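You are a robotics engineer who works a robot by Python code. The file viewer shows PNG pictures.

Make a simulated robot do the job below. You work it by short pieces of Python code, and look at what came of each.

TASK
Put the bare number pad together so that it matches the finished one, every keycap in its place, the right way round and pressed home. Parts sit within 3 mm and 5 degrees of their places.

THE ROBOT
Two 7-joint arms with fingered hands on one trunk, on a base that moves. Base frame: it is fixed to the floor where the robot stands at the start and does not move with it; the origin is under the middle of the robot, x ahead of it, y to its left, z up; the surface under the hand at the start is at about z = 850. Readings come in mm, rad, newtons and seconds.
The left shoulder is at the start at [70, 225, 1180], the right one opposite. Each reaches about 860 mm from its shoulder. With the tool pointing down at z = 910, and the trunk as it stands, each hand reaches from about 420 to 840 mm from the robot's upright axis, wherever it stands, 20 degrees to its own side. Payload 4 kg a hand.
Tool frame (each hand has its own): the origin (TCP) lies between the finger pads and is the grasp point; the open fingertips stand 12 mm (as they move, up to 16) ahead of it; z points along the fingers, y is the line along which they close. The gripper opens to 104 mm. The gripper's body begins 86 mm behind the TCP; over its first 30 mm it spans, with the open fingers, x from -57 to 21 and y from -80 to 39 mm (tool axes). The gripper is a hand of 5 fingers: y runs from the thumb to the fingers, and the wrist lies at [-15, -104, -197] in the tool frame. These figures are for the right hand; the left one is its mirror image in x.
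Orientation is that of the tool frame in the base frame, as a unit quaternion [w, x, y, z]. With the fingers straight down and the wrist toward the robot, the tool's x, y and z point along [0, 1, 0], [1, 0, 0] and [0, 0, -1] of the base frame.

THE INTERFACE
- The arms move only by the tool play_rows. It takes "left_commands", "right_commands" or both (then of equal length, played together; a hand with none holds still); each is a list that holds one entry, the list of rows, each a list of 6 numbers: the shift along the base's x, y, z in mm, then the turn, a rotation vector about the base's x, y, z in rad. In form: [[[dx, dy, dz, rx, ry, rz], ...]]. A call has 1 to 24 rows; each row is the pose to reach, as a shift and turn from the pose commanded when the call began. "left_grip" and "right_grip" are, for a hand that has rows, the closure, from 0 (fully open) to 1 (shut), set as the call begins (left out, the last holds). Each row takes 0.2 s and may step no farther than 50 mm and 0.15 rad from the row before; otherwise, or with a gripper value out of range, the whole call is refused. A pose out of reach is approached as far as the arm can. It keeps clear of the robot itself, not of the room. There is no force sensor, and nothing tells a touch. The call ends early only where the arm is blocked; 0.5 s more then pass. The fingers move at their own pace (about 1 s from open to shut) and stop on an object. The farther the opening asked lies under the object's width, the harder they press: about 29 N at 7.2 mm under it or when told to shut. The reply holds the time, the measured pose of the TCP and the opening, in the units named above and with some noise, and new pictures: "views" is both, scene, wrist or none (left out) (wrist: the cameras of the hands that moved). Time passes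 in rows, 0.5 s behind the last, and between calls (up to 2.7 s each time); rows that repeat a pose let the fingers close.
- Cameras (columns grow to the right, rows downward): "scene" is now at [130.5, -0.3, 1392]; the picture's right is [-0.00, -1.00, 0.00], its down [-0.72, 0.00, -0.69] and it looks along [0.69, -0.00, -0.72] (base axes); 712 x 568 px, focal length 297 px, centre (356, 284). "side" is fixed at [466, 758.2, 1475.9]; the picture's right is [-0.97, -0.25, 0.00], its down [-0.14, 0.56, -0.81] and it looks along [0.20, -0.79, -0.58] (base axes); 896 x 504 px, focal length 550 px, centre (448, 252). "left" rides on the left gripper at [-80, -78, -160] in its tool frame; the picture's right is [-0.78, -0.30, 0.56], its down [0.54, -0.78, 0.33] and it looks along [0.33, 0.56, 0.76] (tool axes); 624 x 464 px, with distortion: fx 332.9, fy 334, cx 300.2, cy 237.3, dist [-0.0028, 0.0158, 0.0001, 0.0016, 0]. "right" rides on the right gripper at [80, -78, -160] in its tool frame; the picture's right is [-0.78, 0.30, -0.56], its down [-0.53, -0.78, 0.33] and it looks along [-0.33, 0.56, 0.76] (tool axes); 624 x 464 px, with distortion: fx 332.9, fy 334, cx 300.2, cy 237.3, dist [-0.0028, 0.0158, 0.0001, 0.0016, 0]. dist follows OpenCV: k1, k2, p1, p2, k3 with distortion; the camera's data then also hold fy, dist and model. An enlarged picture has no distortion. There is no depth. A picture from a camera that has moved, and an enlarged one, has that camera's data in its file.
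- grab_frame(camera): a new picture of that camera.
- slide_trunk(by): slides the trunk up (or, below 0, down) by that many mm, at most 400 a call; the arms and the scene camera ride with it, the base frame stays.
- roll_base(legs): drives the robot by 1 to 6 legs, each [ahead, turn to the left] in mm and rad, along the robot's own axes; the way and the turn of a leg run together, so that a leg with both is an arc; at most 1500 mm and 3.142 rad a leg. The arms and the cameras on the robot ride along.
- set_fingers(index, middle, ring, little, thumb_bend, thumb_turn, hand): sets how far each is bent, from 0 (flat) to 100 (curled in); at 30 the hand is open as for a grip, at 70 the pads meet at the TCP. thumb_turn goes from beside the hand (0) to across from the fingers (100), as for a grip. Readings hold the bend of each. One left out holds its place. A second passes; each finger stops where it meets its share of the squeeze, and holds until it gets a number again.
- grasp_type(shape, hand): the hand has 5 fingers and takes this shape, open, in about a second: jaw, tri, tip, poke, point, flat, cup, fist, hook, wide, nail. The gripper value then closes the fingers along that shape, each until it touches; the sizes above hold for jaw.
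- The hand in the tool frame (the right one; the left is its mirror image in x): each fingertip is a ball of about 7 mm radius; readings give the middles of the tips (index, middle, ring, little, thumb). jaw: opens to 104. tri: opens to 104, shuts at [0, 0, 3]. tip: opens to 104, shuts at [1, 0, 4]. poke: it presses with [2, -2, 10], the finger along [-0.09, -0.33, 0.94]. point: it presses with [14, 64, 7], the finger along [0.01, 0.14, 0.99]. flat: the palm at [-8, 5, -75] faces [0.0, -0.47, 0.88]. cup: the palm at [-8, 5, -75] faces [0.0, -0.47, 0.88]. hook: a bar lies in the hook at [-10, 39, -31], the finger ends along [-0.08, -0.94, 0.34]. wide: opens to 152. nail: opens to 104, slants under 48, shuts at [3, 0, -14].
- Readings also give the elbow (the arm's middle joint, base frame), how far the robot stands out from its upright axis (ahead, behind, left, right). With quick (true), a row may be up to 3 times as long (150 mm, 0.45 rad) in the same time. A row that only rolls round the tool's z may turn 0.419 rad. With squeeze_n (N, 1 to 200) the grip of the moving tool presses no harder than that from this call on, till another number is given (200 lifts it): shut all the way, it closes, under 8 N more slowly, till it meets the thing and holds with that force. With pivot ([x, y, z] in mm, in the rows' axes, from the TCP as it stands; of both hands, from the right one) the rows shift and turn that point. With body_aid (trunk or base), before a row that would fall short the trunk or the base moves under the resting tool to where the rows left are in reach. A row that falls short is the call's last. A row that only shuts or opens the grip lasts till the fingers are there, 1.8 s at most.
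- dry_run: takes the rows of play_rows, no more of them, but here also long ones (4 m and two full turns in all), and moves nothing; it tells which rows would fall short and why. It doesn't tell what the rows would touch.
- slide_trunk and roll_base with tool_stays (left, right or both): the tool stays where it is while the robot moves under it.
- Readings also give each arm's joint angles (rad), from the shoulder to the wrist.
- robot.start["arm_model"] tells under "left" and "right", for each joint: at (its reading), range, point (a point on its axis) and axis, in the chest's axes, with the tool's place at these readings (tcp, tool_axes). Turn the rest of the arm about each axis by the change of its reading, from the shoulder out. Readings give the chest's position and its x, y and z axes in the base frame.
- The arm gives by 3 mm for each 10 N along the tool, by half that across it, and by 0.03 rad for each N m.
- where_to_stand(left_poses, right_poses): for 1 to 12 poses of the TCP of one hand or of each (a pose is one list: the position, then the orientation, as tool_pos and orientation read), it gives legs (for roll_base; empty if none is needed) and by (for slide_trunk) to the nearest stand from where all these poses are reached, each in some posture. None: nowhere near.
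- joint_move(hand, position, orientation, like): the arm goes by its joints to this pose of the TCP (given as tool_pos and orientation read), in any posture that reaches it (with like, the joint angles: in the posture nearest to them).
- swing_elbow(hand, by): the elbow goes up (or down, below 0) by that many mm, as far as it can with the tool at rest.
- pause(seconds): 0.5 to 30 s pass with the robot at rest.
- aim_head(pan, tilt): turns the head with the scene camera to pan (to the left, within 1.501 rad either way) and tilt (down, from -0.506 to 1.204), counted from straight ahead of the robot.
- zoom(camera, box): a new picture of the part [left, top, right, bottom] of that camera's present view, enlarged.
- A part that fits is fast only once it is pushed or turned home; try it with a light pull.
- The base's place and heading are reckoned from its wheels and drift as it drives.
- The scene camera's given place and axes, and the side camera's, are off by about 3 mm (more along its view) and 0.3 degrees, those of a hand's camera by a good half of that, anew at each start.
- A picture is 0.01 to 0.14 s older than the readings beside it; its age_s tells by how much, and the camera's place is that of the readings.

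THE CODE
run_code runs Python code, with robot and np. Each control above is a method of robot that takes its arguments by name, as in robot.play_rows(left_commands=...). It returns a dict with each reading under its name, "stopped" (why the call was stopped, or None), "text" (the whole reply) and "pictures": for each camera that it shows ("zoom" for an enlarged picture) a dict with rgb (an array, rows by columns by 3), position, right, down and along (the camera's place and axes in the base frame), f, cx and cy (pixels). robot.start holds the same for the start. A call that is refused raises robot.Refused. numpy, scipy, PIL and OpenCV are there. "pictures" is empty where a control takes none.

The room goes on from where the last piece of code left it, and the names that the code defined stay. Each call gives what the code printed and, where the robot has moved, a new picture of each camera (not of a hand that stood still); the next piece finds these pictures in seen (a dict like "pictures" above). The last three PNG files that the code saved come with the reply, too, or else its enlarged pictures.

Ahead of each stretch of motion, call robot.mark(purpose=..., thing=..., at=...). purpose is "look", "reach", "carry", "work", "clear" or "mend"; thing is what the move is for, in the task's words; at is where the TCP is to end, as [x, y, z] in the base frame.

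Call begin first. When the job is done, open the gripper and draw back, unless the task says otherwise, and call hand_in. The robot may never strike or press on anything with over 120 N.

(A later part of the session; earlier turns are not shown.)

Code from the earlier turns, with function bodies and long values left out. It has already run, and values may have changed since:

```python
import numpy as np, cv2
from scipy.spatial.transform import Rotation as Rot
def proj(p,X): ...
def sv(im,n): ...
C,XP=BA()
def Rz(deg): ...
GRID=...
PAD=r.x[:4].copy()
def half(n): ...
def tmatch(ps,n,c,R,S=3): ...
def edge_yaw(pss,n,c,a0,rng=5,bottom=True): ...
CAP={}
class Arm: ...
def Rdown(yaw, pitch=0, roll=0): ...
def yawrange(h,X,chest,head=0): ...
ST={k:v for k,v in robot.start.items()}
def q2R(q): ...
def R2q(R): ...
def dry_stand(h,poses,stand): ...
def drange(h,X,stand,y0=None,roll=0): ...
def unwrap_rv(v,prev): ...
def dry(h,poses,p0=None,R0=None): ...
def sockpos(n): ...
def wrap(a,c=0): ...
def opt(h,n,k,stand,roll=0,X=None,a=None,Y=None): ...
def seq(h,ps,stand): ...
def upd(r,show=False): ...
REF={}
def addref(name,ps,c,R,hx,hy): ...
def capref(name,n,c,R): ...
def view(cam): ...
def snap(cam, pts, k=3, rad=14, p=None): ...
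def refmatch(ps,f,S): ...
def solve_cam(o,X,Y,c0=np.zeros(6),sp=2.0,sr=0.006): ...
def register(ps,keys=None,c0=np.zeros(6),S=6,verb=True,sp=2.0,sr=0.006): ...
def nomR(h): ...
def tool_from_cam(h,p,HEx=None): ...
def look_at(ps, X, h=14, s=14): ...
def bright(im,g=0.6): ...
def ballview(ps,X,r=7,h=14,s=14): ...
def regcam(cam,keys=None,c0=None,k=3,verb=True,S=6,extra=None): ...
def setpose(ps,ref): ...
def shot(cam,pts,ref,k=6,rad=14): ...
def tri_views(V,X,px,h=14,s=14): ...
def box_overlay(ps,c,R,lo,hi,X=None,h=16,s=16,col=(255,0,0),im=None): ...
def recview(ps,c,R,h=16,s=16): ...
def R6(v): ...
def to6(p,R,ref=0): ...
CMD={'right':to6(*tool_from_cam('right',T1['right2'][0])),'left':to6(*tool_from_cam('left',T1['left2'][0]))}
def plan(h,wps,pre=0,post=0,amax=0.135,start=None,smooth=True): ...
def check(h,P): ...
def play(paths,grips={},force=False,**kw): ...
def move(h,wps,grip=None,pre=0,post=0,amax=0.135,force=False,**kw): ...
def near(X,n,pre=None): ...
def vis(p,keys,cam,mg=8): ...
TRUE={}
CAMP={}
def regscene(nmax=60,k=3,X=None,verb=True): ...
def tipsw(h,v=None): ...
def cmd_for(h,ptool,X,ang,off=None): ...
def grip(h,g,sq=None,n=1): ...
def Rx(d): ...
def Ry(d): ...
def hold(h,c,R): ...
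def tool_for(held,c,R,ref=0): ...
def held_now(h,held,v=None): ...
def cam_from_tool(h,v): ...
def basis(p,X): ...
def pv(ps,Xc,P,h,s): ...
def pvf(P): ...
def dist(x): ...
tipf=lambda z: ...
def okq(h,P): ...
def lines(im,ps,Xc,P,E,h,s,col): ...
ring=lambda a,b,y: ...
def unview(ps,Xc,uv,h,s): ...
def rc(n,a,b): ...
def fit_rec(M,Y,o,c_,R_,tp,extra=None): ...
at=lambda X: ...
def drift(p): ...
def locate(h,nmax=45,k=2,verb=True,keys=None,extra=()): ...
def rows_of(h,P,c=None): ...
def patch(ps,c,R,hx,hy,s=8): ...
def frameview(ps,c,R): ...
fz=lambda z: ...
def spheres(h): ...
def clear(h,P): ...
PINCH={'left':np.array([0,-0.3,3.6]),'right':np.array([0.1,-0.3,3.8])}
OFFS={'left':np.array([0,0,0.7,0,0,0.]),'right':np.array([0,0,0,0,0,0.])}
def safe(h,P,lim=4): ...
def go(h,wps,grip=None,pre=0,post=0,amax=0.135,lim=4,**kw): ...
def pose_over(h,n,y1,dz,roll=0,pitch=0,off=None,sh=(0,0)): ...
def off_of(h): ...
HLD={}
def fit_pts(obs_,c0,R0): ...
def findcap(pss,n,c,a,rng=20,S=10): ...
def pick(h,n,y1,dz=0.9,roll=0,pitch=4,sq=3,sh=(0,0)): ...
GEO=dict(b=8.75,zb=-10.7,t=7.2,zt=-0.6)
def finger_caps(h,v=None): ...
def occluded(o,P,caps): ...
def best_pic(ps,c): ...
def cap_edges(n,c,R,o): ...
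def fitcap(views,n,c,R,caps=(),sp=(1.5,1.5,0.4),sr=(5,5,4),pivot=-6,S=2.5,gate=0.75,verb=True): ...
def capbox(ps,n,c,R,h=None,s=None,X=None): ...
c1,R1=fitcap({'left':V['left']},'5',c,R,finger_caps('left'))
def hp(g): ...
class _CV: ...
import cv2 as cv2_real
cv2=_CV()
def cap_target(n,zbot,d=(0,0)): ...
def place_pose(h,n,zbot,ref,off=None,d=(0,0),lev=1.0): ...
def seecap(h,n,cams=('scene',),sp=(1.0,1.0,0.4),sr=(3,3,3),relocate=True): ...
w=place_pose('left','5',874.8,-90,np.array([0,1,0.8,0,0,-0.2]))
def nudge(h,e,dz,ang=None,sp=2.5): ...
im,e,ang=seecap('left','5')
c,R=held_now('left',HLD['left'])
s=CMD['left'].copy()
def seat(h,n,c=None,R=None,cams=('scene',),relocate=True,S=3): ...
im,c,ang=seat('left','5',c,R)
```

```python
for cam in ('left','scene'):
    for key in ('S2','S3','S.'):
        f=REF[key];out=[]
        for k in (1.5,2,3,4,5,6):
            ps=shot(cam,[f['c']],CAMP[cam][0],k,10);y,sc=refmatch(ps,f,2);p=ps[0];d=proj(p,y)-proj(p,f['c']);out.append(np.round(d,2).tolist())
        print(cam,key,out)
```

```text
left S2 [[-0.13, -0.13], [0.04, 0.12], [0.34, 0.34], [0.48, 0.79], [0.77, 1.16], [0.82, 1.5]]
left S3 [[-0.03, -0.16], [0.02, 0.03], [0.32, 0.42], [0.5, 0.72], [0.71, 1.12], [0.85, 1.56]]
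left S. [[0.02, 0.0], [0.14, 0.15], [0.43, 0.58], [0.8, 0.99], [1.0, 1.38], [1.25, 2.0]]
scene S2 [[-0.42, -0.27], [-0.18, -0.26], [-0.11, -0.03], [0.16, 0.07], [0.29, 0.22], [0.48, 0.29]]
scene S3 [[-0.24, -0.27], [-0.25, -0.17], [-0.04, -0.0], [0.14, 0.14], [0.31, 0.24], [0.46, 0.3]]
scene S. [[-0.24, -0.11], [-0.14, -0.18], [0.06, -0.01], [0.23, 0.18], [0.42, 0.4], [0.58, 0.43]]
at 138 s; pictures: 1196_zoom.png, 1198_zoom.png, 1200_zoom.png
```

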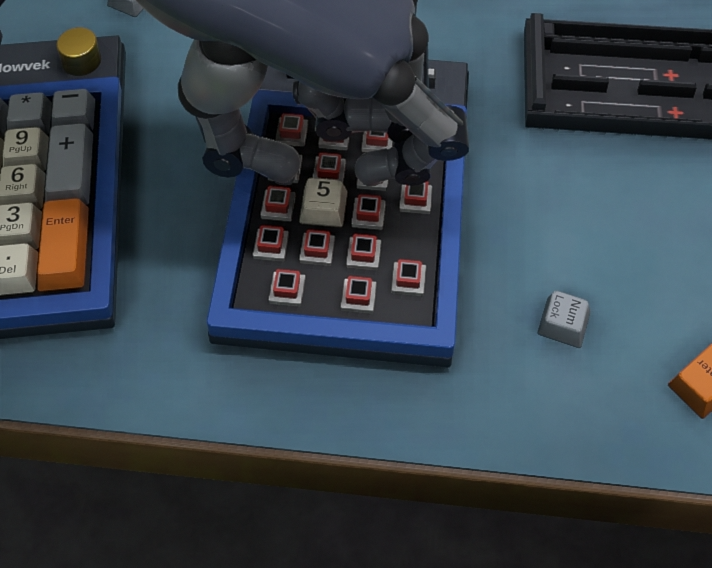

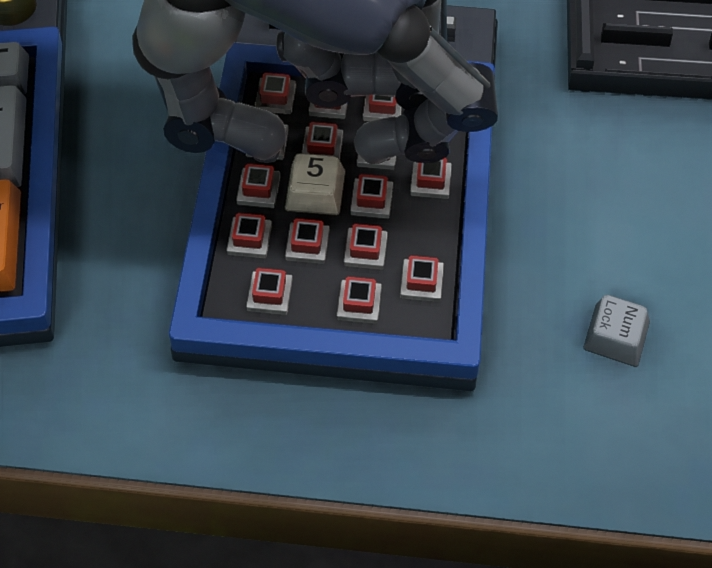

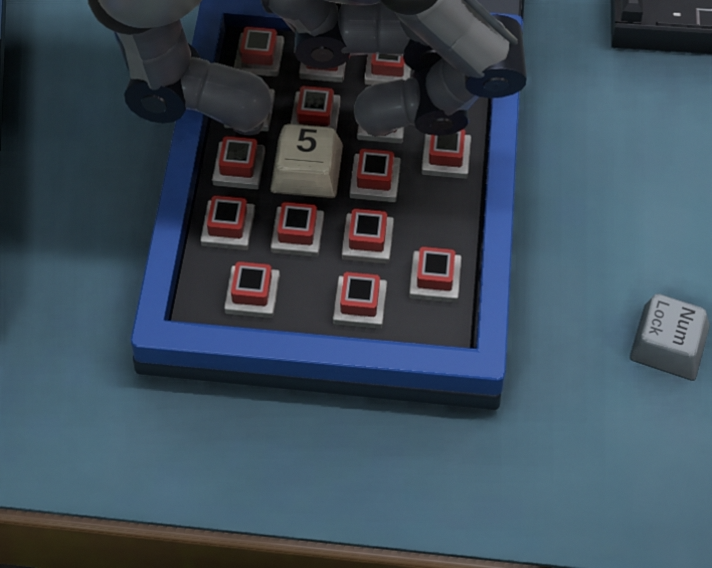

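```python
_snap=snap
def snap(cam,pts,k=3,rad=14,p=None):
    out=[]
    for q in _snap(cam,pts,k,rad,p):
        q=dict(q);q['cx']-=0.5;q['cy']-=0.5;out.append(q)
    return out
p=view('side');ks=vis(p,list(REF),'side');ps=snap('side',[REF[n]['c'] for n in ks],5,12,p);qs,cs,nm=register(ps,ks,c0=C[1],S=3);CAMP['side']=qs
im,c,ang=seat('left','5',c);sv(im,'z1.png')
for n in 'N7E':
    V={k:shot(k,[CAP[n][:3]],CAMP[k][0],5,16) for k in ('left','scene')};o=fitcap(V,n,CAP[n][:3],Rz(CAP[n][3]),(),(2,2,3))
```

```text
reg n=54 in=54 med=0.05 [-0.78 -0.27  0.19] [ 0.03 -0.07  0.04] out: []
left true [587.31  12.58 878.11 -95.23   2.8   -1.08] true-cmd [ 0.3   0.51 -0.01  0.03 -0.01  0.08]
fit 5 d [-0.11 -0.08  0.33 -0.5   0.18  0.05] views [('left', 0.96, 53, 53), ('scene', 0.92, 50, 50)]
top offset [ 0.23 -0.13] z 876.22 angles [-0.5   0.18  0.05]
fit N d [ 0.01 -0.    0.11  0.07 -0.2  -0.15] views [('left', 0.99, 70, 66), ('scene', 0.94, 72, 52)]
fit 7 d [-0.27 -0.13 -0.04 -0.72  0.16  0.06] views [('left', 0.96, 50, 41)]
fit E d [ 0.22  0.32  0.2   0.36  0.06 -0.9 ] views [('left', 0.96, 108, 106), ('scene', 0.87, 108, 101)]
at 138 s; pictures: z1.png
```

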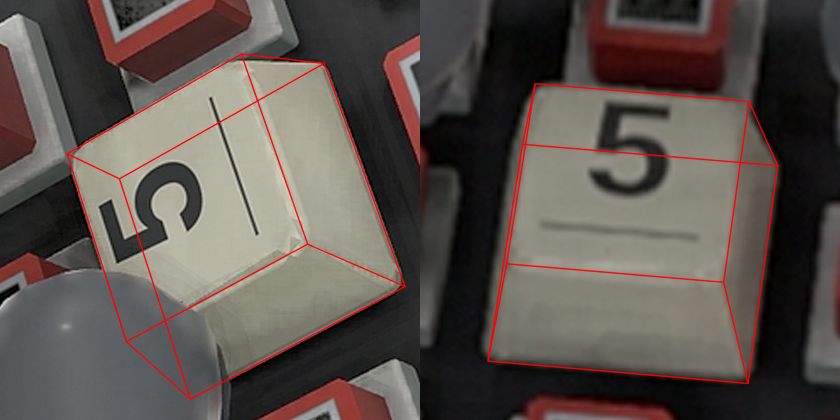

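```python
PINCH['left']=np.array([-3.0,-1.7,-14.2]);PINCH['right']=np.array([3.3,-1.5,-14.0])
OFFS['left']=np.array([0,0.7,0.5,0,0,-0.1])
capref('K5','5',c,Rz(PAD[3]));REF.pop('K5')
def approach(h,n,y1,via=(),g=0.75,roll=0,pitch=4,pre=0,sh=(0,0),lim=4,back=(0,0),dz=14):
    w=pose_over(h,n,y1,dz,roll,pitch,sh=sh);robot.mark(purpose='reach',thing='keycap '+NAME[n],at=(w[:3]-[0,0,13]).round().tolist())
    go(h,[(v,40) for v in via]+[(w+[*back,16,0,0,0],40),(w,9)],grip=g,pre=pre,lim=lim)
    locate(h,verb=False,extra=[CAP[n][:3]]);cc=CAP[n][:3];V={h:shot(h,[cc],CAMP[h][0],3 if sum(half(n)) else 4,16+sum(half(n)))}
    o=fitcap(V,n,cc,Rz(CAP[n][3]),finger_caps(h),(2,2,0.05),(0.2,0.2,2));print('balls',[Rz(CAP[n][3]).T@(t-cc) for t in tipsw(h)])
    return capbox(V[h],n,cc,Rz(CAP[n][3]),h=30)
NAME={'N':'Num Lock','E':'Enter','.':'Del (.)'};NAME={n:NAME.get(n,n) for n in GRID}
def placed(ns,cams=('scene','side')):
    if 'scene' in cams: regscene(40,verb=False)
    ims=[]
    for n in ns:
        c=cap_target(n,865.6);V={k:shot(k,[c],CAMP[k][0],6,16) for k in cams}
        out=fitcap(V,n,c,Rz(PAD[3]),(),(0.7,0.7,3),(6,6,5),pivot=-10,S=5,gate=0.75)
        if out is not None:
            c,R=out;Rp=Rz(PAD[3]);print('  seat',n,(Rp.T@(c-sockpos(n)))[:2],'z',round(c[2],2),'ang',np.degrees(Rot.from_matrix(Rp.T@R).as_rotvec()))
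        else: R=Rz(PAD[3])
        ims+=[capbox(V[k],n,c,R) for k in V]
    return np.hstack(ims)
im=approach('left','0',CAP['0'][3]-90,via=[[615,60,905,-80,3,0],[740,185,910,-35,4,0]],g=0.57,back=(-8,6))
sv(np.hstack([im,placed('5')]),'z1.png')
```

```text
left n 15 cmd [867.6  161.01 858.55  -9.88   4.     0.1 ] read-cmd [-2.9   3.39  0.65  0.3  -0.02 -0.01] w 43.5 tips [-0.8, 30.0, -14.4] [-1.1, -30.4, -15.8] chest z 1077.6
left true [866.8  161.87 859.14  -9.73   3.94   0.03] true-cmd [-0.8   0.86  0.59  0.15 -0.06 -0.07]
fit 0 d [ 0.28 -0.07 -0.01 -0.02 -0.06 -0.05] views [('left', 0.97, 95, 85)]
balls [array([  2.29, -30.81,  16.47]), array([ 1.83, 29.54, 13.72])]
fit 5 d [ 0.06 -0.21 -0.09 -0.52  0.27  0.08] views [('scene', 0.92, 50, 49), ('side', 0.9, 69, 55)]
  seat 5 [ 0.11 -0.12] z 876.51 ang [-0.52  0.27  0.08]
at 141 s; pictures: scene, left, side, z1.png
```

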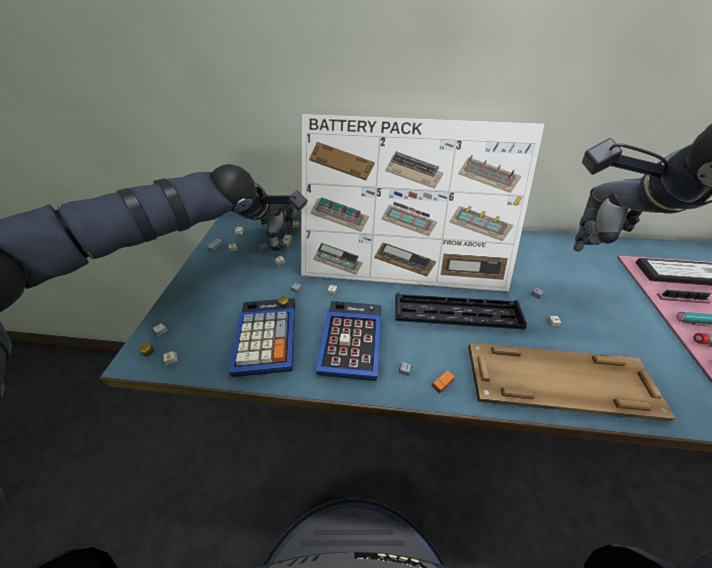

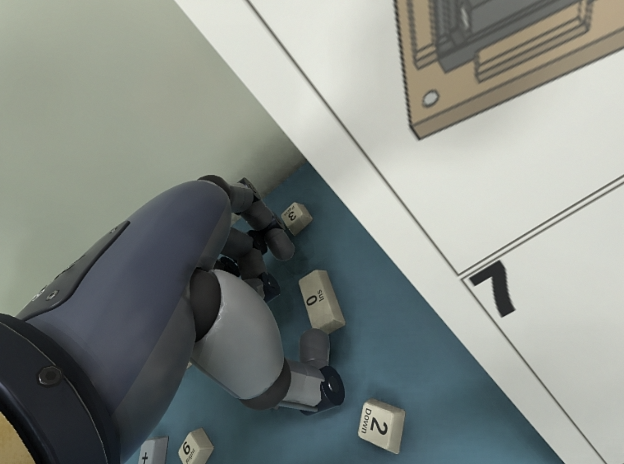

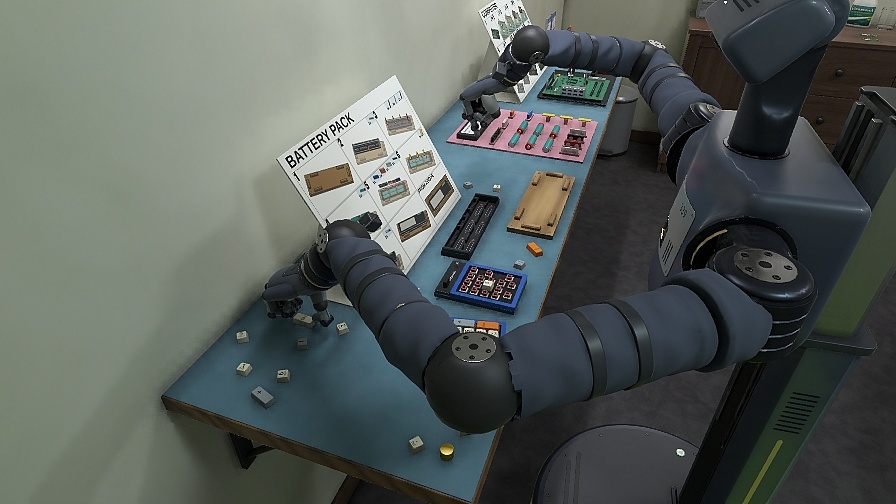

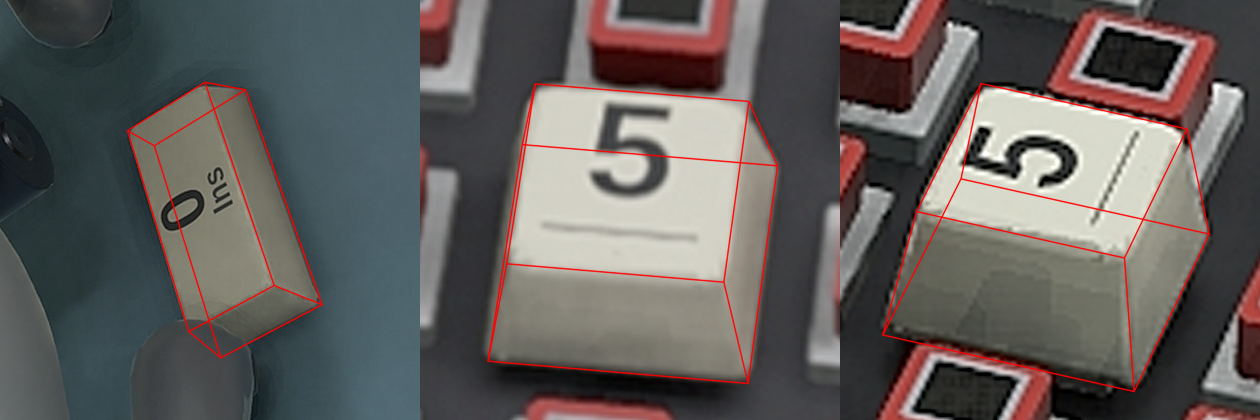

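```python
def carry(h,n,ref,via=(),zb=875.0,lift=(0,0),lim=4,cams=('scene',),amax=0.135,lead=(0,0)):
    w=place_pose(h,n,zb,ref,OFFS[h]);robot.mark(purpose='carry',thing='keycap '+NAME[n],at=(w[:3]-[0,0,6]).round().tolist());s=CMD[h].copy()
    go(h,[(s+[0,0,10,0,0,0],10),(s+[*lift,32,0,0,0],24)]+[(v,42) for v in via]+[(w+[*lead,22,0,0,0],42),(w+[0,0,5,0,0,0],18),(w,5)],lim=lim,amax=amax)
    return seecap(h,n,cams)
a0=pick('left','0',CAP['0'][3]-90,pitch=2)
im,e,ang=carry('left','0',-90,via=[[730,170,900,-38,2,0]],lift=(-12,8),lead=(10,12));sv(np.hstack([a0,im]),'z1.png')
```

```text
left n 3 cmd [867.91 160.93 845.27 -10.04   2.06   0.07] read-cmd [-2.31  1.77  2.93  0.22  0.11  0.2 ] w 43.5 tips [-0.8, 30.0, -14.4] [-1.1, -30.4, -15.8] chest z 1077.6
left n 1 cmd [867.91 160.93 845.27 -10.04   2.06   0.07] read-cmd [-2.41  1.77  3.13  0.22  0.13  0.04] w 30.8 tips [-2.6, 22.1, -13.2] [-2.2, -24.1, -14.8] chest z 1077.6
reg n=2 in=2 med=0.00 [-0.1   0.58  0.05] [ 0.06  0.09 -0.14] out: []
left true [867.62 161.31 846.66 -10.12   2.02   0.22] true-cmd [-0.29  0.38  1.39 -0.09 -0.04  0.15]
balls [array([ -0.13, -24.39,   1.53]), array([ 0.46, 21.84,  1.5 ])]
held [ -2.57  -2.33 -12.53]
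left n 18 cmd [548.33  25.09 873.07 -96.32   2.02   0.32] read-cmd [-2.23  1.71  1.93  0.24 -0.21  0.12] w 30.4 tips [-2.6, 22.1, -13.2] [-2.2, -24.1, -14.8] chest z 1080.4
left true [549.36  25.97 873.8  -96.41   1.88   0.27] true-cmd [ 1.03  0.88  0.73 -0.09 -0.14 -0.05]
fit 0 d [-0.27 -1.96  0.08  0.63 -0.98 -0.18] views [('left', 0.93, 78, 72)]
stem tip vs socket [ 0.82 -1.61  4.03] angles [ 0.77 -1.04 -0.27]
at 148 s; pictures: scene, left, side, z1.png
```

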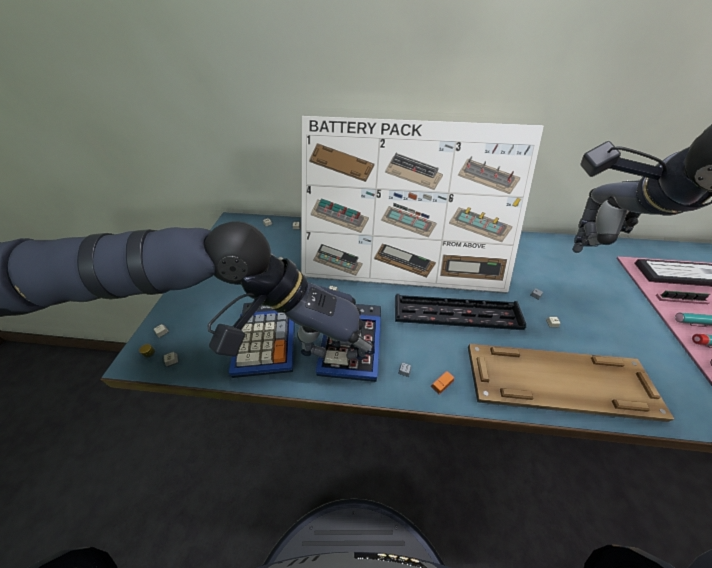

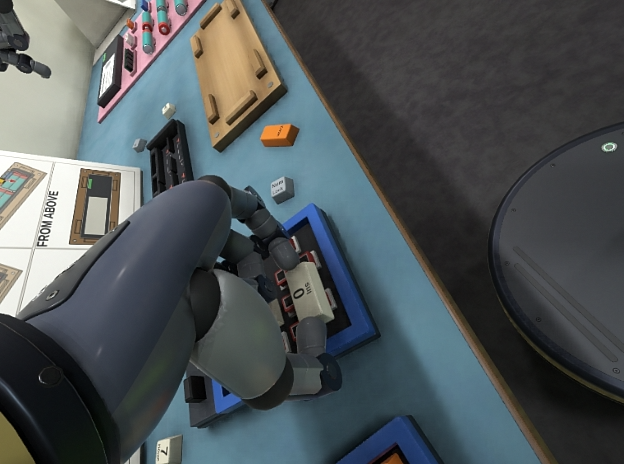

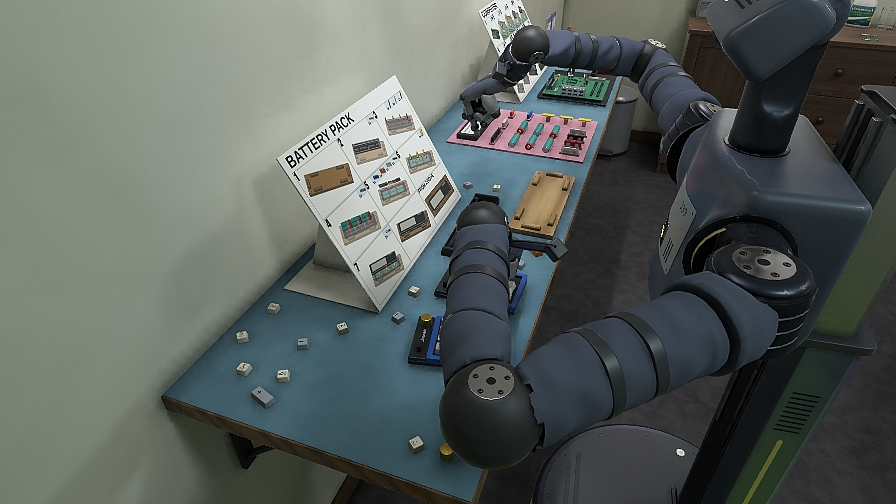

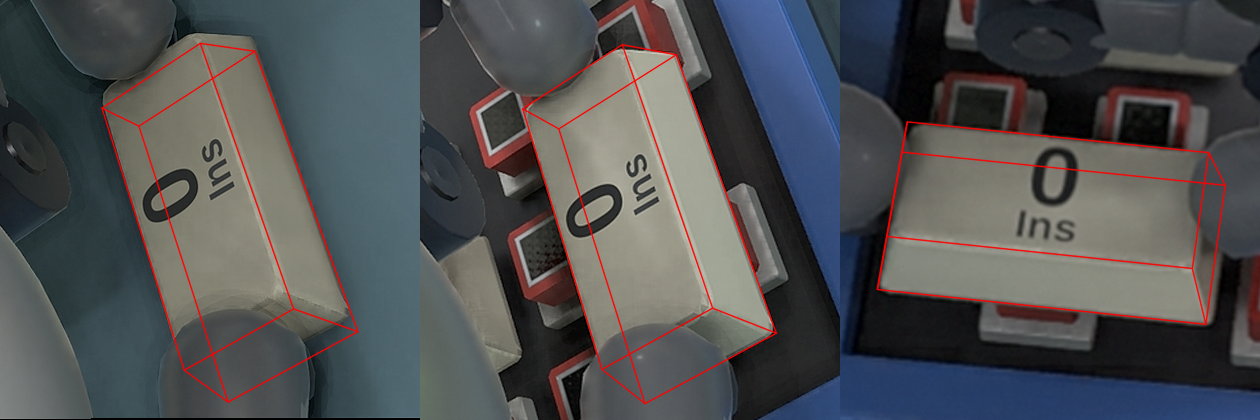

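```python
def seecap(h,n,cams=('scene',),sp=(1.0,1.0,0.4),sr=(3,3,3),relocate=True):
    if relocate: locate(h,verb=False)
    c,R=held_now(h,HLD[h]);V={h:shot(h,[c],CAMP[h][0],4 if sum(half(n)) else 5,16+sum(half(n)))}
    for k in cams:
        if k=='scene' and relocate: regscene(30,verb=False)
        V[k]=shot(k,[c],CAMP[k][0],6,16)
    for it in range(2):
        out=fitcap(V,n,c,R,finger_caps(h),sp,sr,gate=0.7,S=3.5 if it==0 else 2.5,verb=it==1)
        if out is not None:
            if it==0: print('shift in hand',R.T@(out[0]-c))
            c,R=out;HLD[h]=hold(h,c,R)
    Rp=Rz(PAD[3]);e=Rp.T@(c+R@[0,0,-11]-sockpos(n));ang=np.degrees(Rot.from_matrix(Rp.T@R).as_rotvec())
    print('stem tip vs socket',e,'angles',ang)
    return np.hstack([capbox(V[k],n,c,R) for k in V if len(V[k])]),e,ang
def pick(h,n,y1,dz=0.9,roll=0,pitch=4,sq=3,sh=(0,0)):
    g=pose_over(h,n,y1,dz,roll,pitch,off_of(h),sh)
    move(h,[(g+[0,0,3.5,0,0,0],6),(g,3.5)])
    REF.pop('C'+n,None)
    grip(h,1,sq);locate(h,verb=False,extra=[CAP[n][:3]]);v=TRUE[h]
    c=CAP[n][:3].copy();R=Rz(CAP[n][3]);ps=shot(h,[c],CAMP[h][0],4 if sum(half(n)) else 5,16+sum(half(n)))
    out=fitcap({h:ps},n,c,R,finger_caps(h),(1.5,1.5,0.2),(1.5,1.5,3),S=3.5,gate=0.7)
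    if out is not None: c,R=out
    print('balls',[R.T@(t-c) for t in tipsw(h)])
    HLD[h]=hold(h,c,R);print('held',HLD[h][0]);return capbox(ps,n,c,R)
im,e,ang=seecap('left','0',relocate=False)
r=nudge('left',e,-(e[2]+2.0))
im2,e,ang=seecap('left','0');sv(np.hstack([im,im2]),'z1.png')
```

```text
shift in hand [ 0.2  -0.38 -0.58]
fit 0 d [ 0.05 -0.04 -0.11 -0.11 -0.01 -0.05] views [('left', 0.95, 78, 72), ('scene', 0.92, 72, 71)]
stem tip vs socket [ 1.13 -2.12  3.34] angles [ 0.14 -1.28 -0.57]
left n 3 cmd [547.43  27.32 867.73 -96.32   2.02   0.32] read-cmd [-2.93  3.18  1.57  0.24 -0.08 -0.1 ] w 30.4 tips [-2.6, 22.1, -13.2] [-2.2, -24.1, -14.8] chest z 1080.4
left true [547.48  28.43 868.53 -96.4    1.93   0.26] true-cmd [ 0.04  1.11  0.8  -0.08 -0.09 -0.06]
shift in hand [0.   0.07 0.13]
fit 0 d [-0.01  0.    0.02 -0.09  0.08 -0.04] views [('left', 0.94, 78, 76), ('scene', 0.9, 72, 72)]
stem tip vs socket [-1.05  0.16 -1.78] angles [-0.15 -1.1  -0.68]
at 148 s; pictures: scene, left, side, z1.png
```

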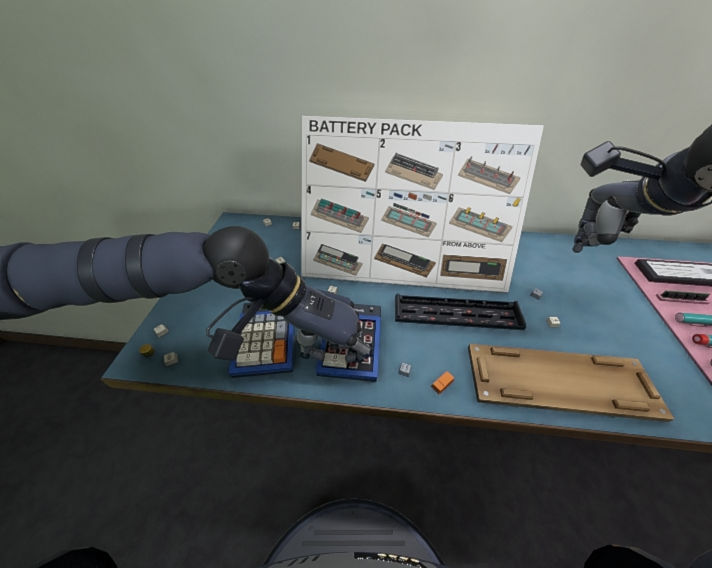

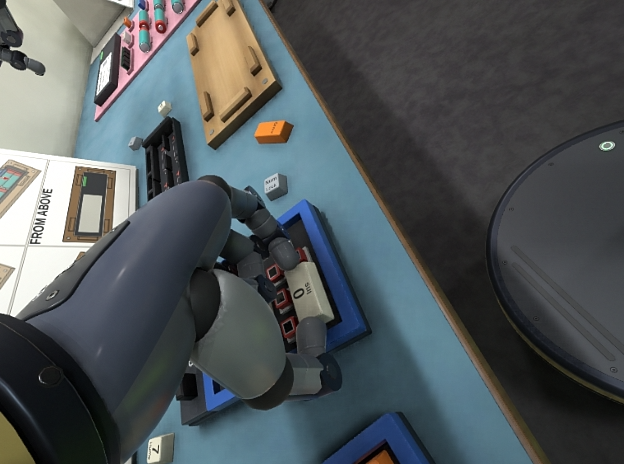

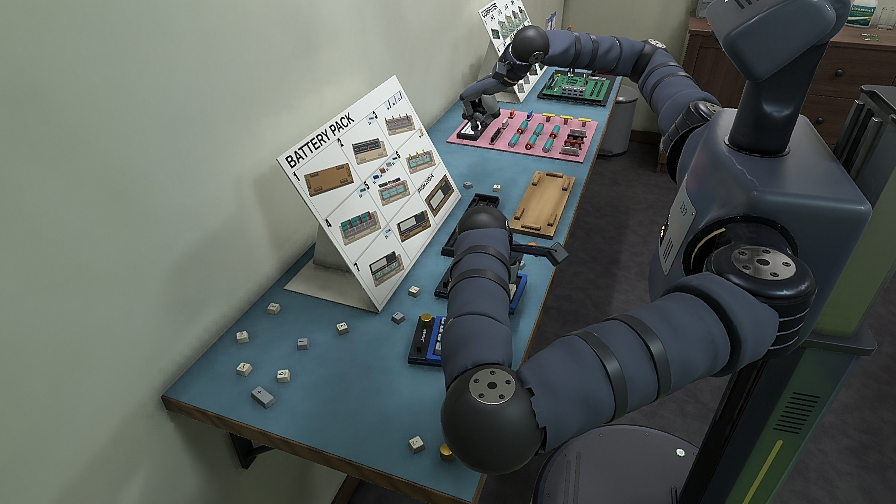

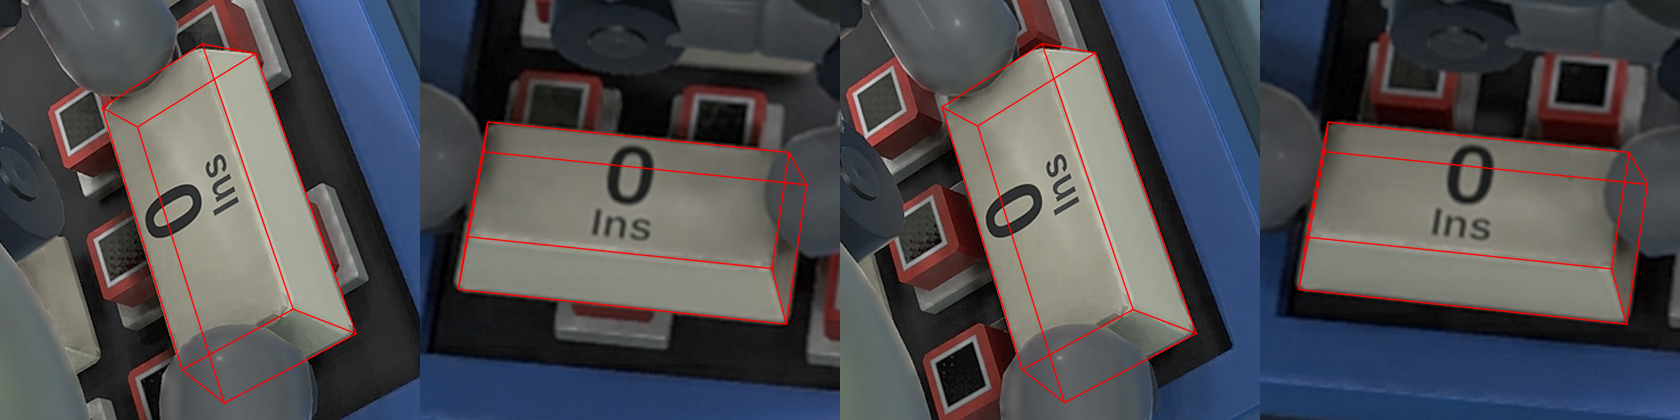

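```python
import inspect
r=robot.grab_frame(camera='scene');from PIL import Image
Image.fromarray(r['pictures']['scene']['rgb']).resize((1424,1136)).save('z1.png')
r=robot.grab_frame(camera='side');Image.fromarray(r['pictures']['side']['rgb']).resize((1344,756)).save('z2.png')
r=robot.grab_frame(camera='left');Image.fromarray(r['pictures']['left']['rgb']).resize((1248,928)).save('z3.png')
print({k:v for k,v in ST.items() if k not in('pictures','text')})
```

```text
{'stopped': None, 't': 148.4, 'left_tool_pos': [544.5, 30.5, 869.3], 'left_orientation': [0.017, 0.998, -0.053, 0.001], 'left_grip_width': 30.4, 'left_shape': 'nail', 'left_bend': [70.0, 96.0, 98.0, 99.0, 50.0, 100.0], 'left_fingertips': [[-2.6, 22.1, -13.2], [9.5, -4.4, -53.2], [25.1, -6.3, -60.1], [36.8, -7.5, -66.4], [-2.2, -24.1, -14.8]], 'left_joint angles': [1.51, 0.768, -1.56, 2.182, 1.723, -0.916, -0.337], 'left_elbow': [500.9, 441.7, 1065.9], 'right_tool_pos': [685.2, -367.4, 987.9], 'right_orientation': [0.0, 0.793, 0.609, -0.002], 'right_grip_width': 0.0, 'right_shape': 'poke', 'right_bend': [71.0, 93.0, 95.0, 96.0, 100.0, 100.0], 'right_fingertips': [[2.8, -1.6, 2.2], [-9.0, -4.0, -47.3], [-25.3, -6.8, -55.7], [-36.9, -8.8, -61.6], [6.8, -2.9, -40.6]], 'right_joint angles': [1.972, 1.339, -1.676, 2.046, -1.888, 1.417, -2.173], 'right_elbow': [344.1, -539.9, 1116.2], 'trunk travel left (down, up)': [-571.0, 369.0], 'robot x, y, heading': [185.0, -3.1, 0.003], 'stands out': [547.0, 270.0, 503.0, 611.0], 'chest position': [183.4, 0.6, 1080.4], 'chest axes': [[1.0, 0.0025, -0.0002], [-0.0025, 1.0, 0.0002], [0.0002, -0.0002, 1.0]], 'head pan, tilt': [-0.003, 0.81], 'arm_model': {'left': {'at': [1.4769, 0.80425, -0.74316, 2.11307, 1.24704, -2.0101, 1.02678], 'range': [[-1.15192, 2.96706], [-0.40143, 2.56563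], [-2.56563, 2.56563], [0.03491, 2.51327], [-2.86234, 2.86234], [-2.00713, 2.00713], [-3.00197, 3.00197]], 'point': [[69.8, 155.0, 0.1], [69.8, 225.0, 0.1], [138.2, 296.3, -6.4], [308.8, 453.4, -7.6], [338.0, 384.1, 60.1], [363.0, 221.0, 191.3], [396.0, 220.9, 147.3]], 'axis': [[0.0, -1.0, 0.0], [0.0936, 0.0, 0.9956], [-0.6906, -0.7203, 0.065], [0.4647, -0.5107, -0.7233], [-0.1183, 0.7737, -0.6224], [-0.6841, -0.5178, -0.5137], [-0.6011, 0.0013, 0.7992]], 'slides': [False, False, False, False, False, False, False], 'tcp': [467.2, 205.7, -6.0], 'tool_axes': [[0.0006, 1.0, -0.0012], [1.0, -0.0006, -0.0009], [-0.0009, -0.0012, -1.0]]}, 'right': {'at': [1.43431, 0.94824, -0.70686, 1.95791, -1.91131, 1.88618, -2.37801], 'range': [[-1.15192, 2.96706], [-0.40143, 2.56563], [-2.56563, 2.56563], [0.03491, 2.51327], [-2.86234, 2.86234], [-2.00713, 2.00713], [-3.00197, 3.00197]], 'point': [[69.8, -155.0, 0.1], [69.8, -225.0, 0.1], [127.0, -305.4, -7.8], [273.0, -485.5, -12.4], [324.3, -432.4, 56.8], [400.5, -293.9, 196.2], [433.6, -293.9, 152.2]], 'axis': [[0.0, -1.0, 0.0], [-0.136, 0.0, -0.9907], [0.5778, -0.8123, -0.0793], [-0.5236, -0.4434, 0.7274], [0.3617, 0.6574, 0.6611], [-0.5522, 0.7224, -0.4163], [0.602, 0.0, -0.7985]], 'slides': [False, False, False, False, False, False, False], 'tcp': [505.0, -278.9, -1.1], 'tool_axes': [[0.0001, 1.0, 0.0], [1.0, -0.0001, 0.0002], [0.0002, 0.0, -1.0]]}}, "right joints allow a turn about the tool's z of": [5.411, -0.524], "left joints allow a turn about the tool's z of": [3.142, -2.618]}
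at 148 s; pictures: z1.png, z2.png, z3.png
```

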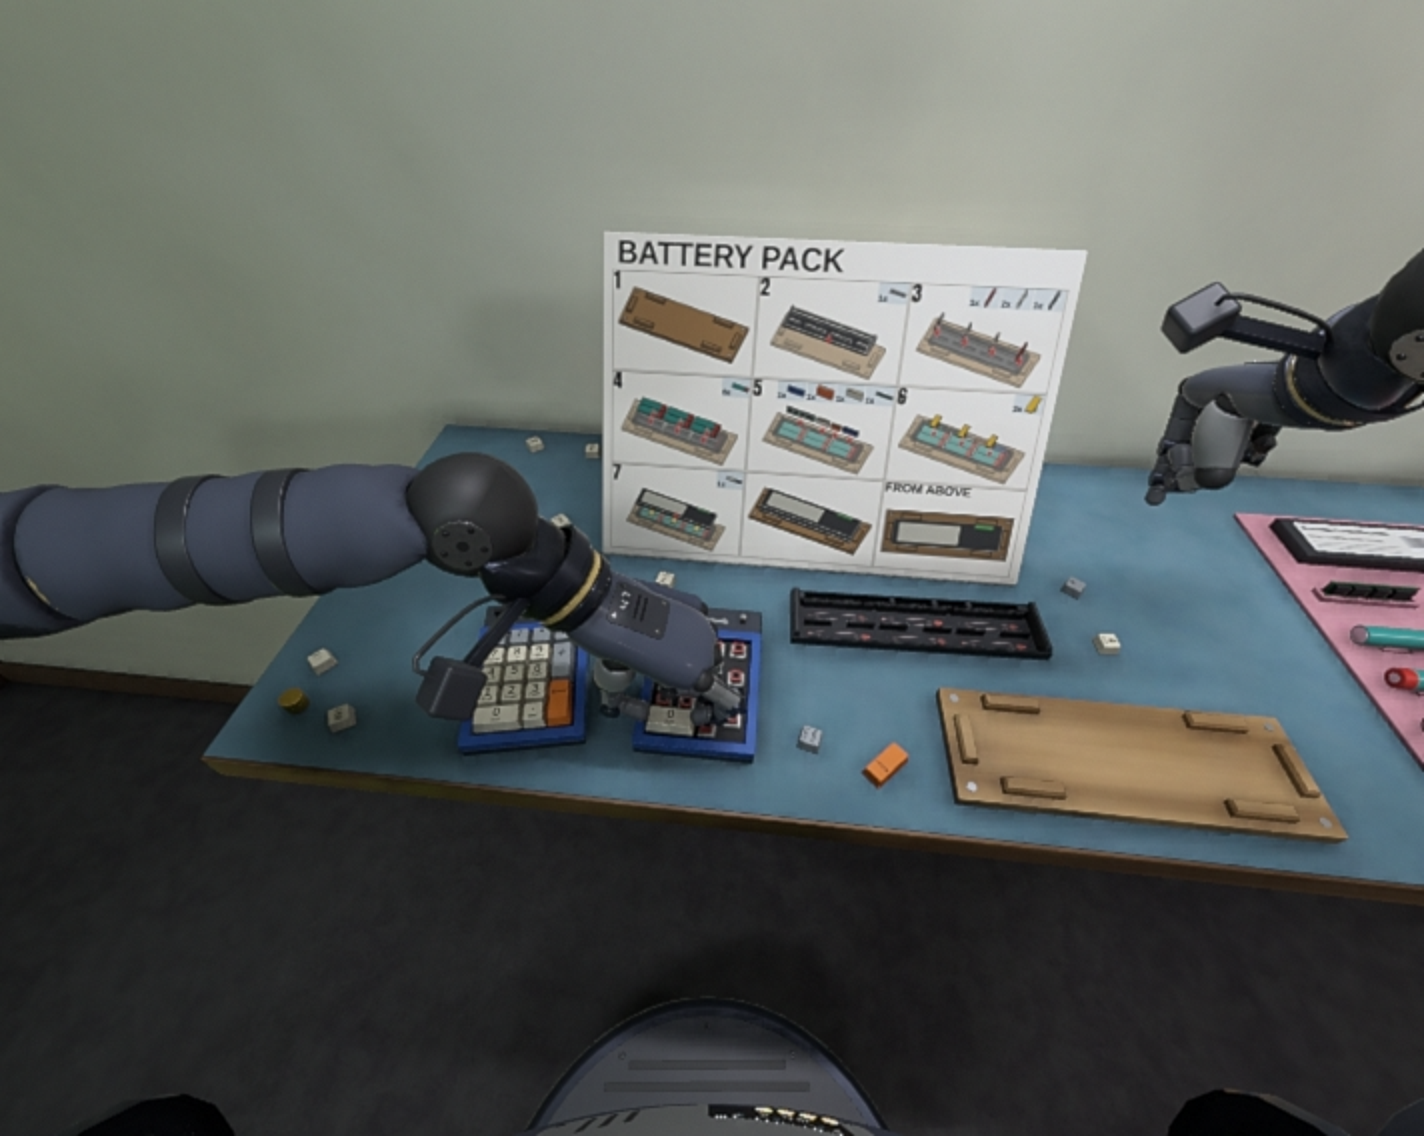

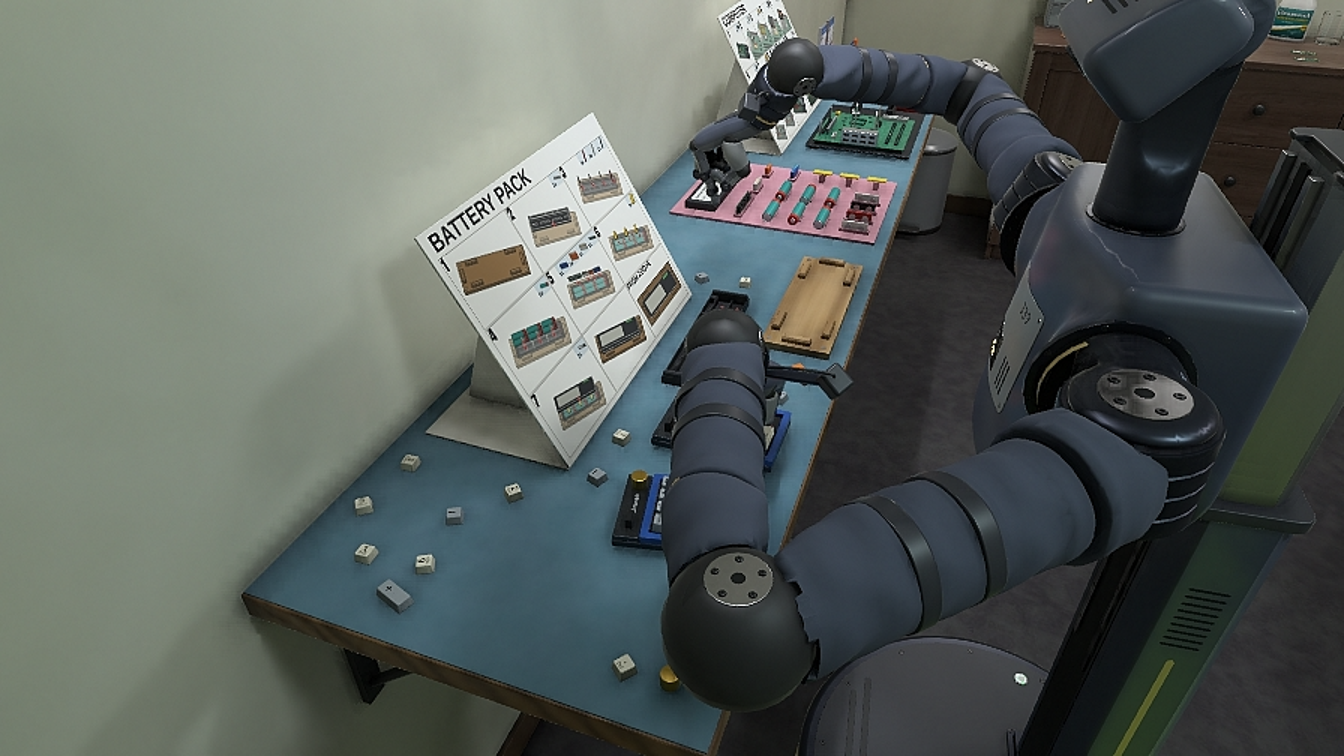

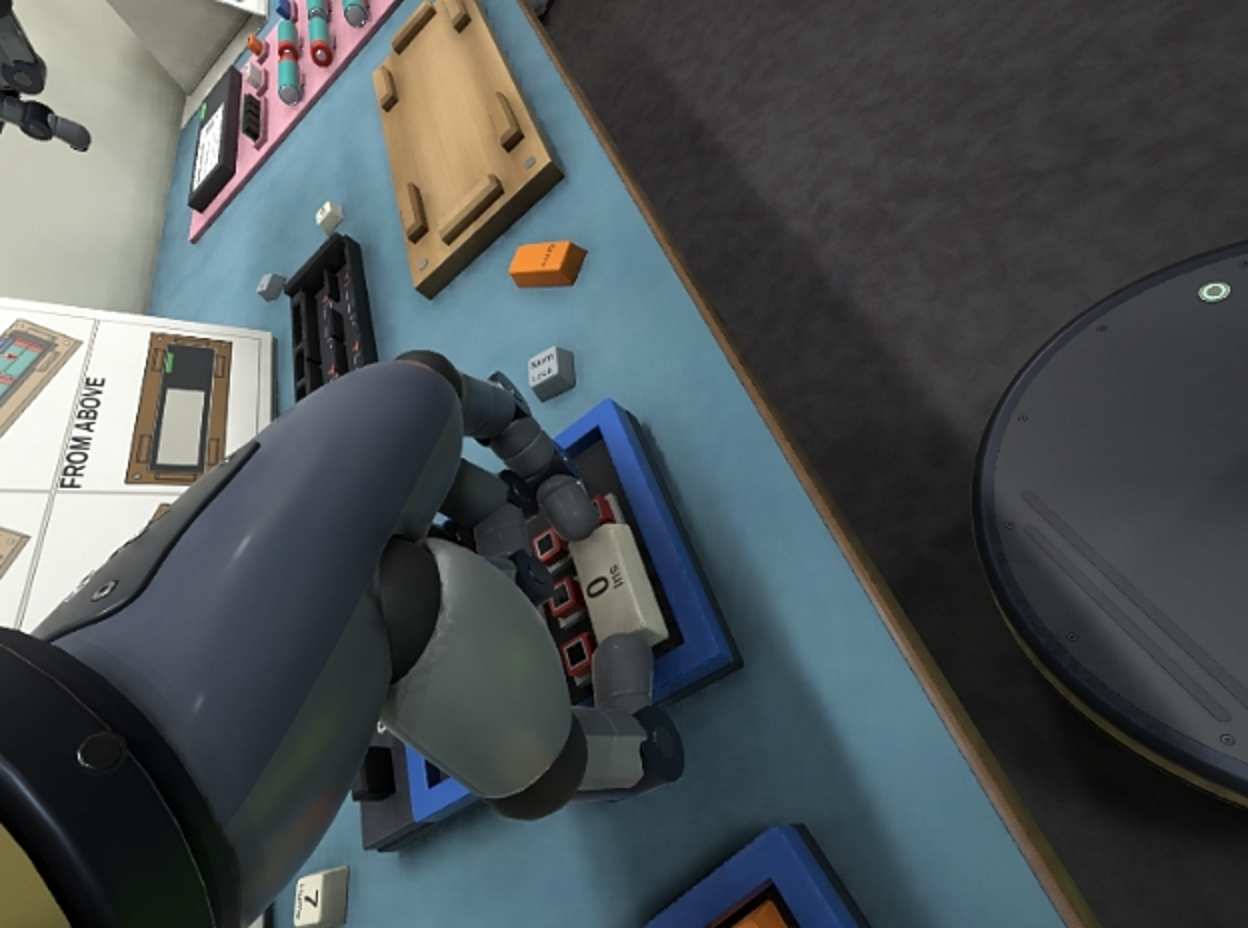

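```python
h='left';n='0'
nudge(h,[-0.7,0.1,0],-1.4)
im,e,ang=seecap(h,n);sv(im,'z1.png')
```

```text
left n 2 cmd [548.12  27.14 866.33 -96.32   2.02   0.32] read-cmd [-1.42  1.96  3.67  0.24 -0.08 -0.1 ] w 30.4 tips [-2.6, 22.1, -13.2] [-2.2, -24.1, -14.8] chest z 1080.4
left true [548.57  28.4  867.35 -96.36   1.94   0.29] true-cmd [ 0.45  1.26  1.02 -0.04 -0.08 -0.04]
shift in hand [-0.02  0.02  0.09]
fit 0 d [-0.01  0.    0.02 -0.05  0.1  -0.03] views [('left', 0.94, 78, 76), ('scene', 0.9, 72, 64)]
stem tip vs socket [-0.03  0.26 -2.86] angles [-0.22 -0.82 -0.7 ]
at 149 s; pictures: scene, side, z1.png
```

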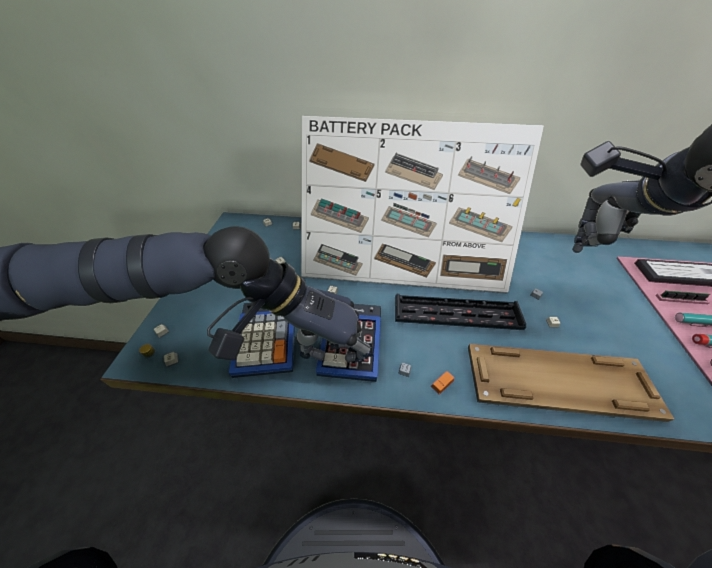

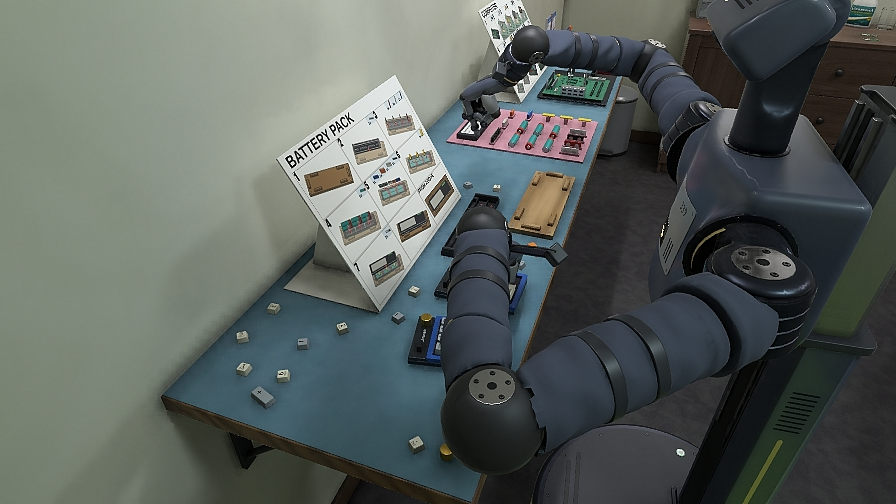

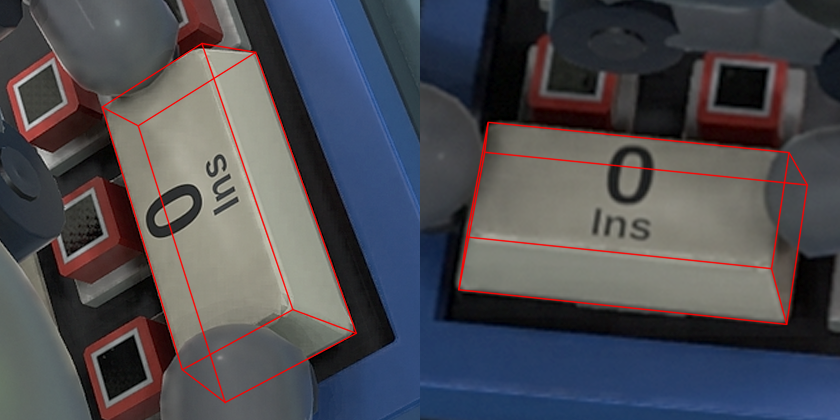

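```python
def release(h,n,g=0.79,up=12,pre=3,d=(0,0)):
    REF.pop('S'+n,None);w=CMD[h]+[*d,up,0,0,0];robot.mark(purpose='clear',thing='keycap '+NAME[n],at=w[:3].round().tolist())
    move(h,[(w,6)],grip=g,pre=pre)
h='left'
w=pose_over(h,'6',CAP['6'][3],14,0,4)
s=CMD[h]+[0,0,12,0,0,0]
via=[s+[5,10,35,5,0,0],np.array([690,200,935,-25,4,0.])]
P=plan(h,[(v,40) for v in via]+[(w+[0,0,16,0,0,0],40),(w,9)],start=s);print(clear(h,P),check(h,P),len(P))
release(h,'0',0.6)
im=approach(h,'6',CAP['6'][3],via=via);sv(im,'z1.png')
sv(placed('50'),'z2.png')
```

```text
{'poster': (54, 'cam', 18), 'wall': (105, 'pip', 18), 'table': (9, 'pip2', 18)} True 19
left n 5 cmd [548.12  27.14 878.33 -96.32   2.02   0.32] read-cmd [-0.22  1.86  2.07  0.24 -0.08 -0.1 ] w 40.6 tips [-1.7, 28.5, -12.5] [-0.9, -29.2, -15.3] chest z 1077.1
left n 19 cmd [841.34 281.19 858.63  23.63   4.     0.1 ] read-cmd [-1.24  1.51  1.57  0.13 -0.44 -0.1 ] w 25.0 tips [-1.8, 20.7, -12.5] [-1.7, -20.5, -15.3] chest z 1080.6
left true [841.45 280.86 857.9   23.53   3.54   0.07] true-cmd [ 0.11 -0.33 -0.73 -0.1  -0.46 -0.03]
fit 6 d [ 0.05  0.17 -0.    0.04 -0.02  0.39] views [('left', 0.98, 53, 35)]
balls [array([22.26,  0.16, 12.47]), array([-19.04,   0.33,  12.72])]
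fit 5 d [ 0.06 -0.2  -0.08 -0.58  0.32  0.07] views [('scene', 0.92, 50, 50), ('side', 0.9, 69, 54)]
  seat 5 [ 0.11 -0.1 ] z 876.52 ang [-0.58  0.32  0.07]
fit 0 d [ 0.04 -0.24 -0.13 -0.93  0.2  -1.4 ] views [('scene', 0.91, 108, 103), ('side', 0.88, 107, 85)]
  seat 0 [ 0.08 -0.08] z 876.47 ang [-0.93  0.2  -1.4 ]
at 155 s; pictures: scene, left, side, z1.png, z2.png
```

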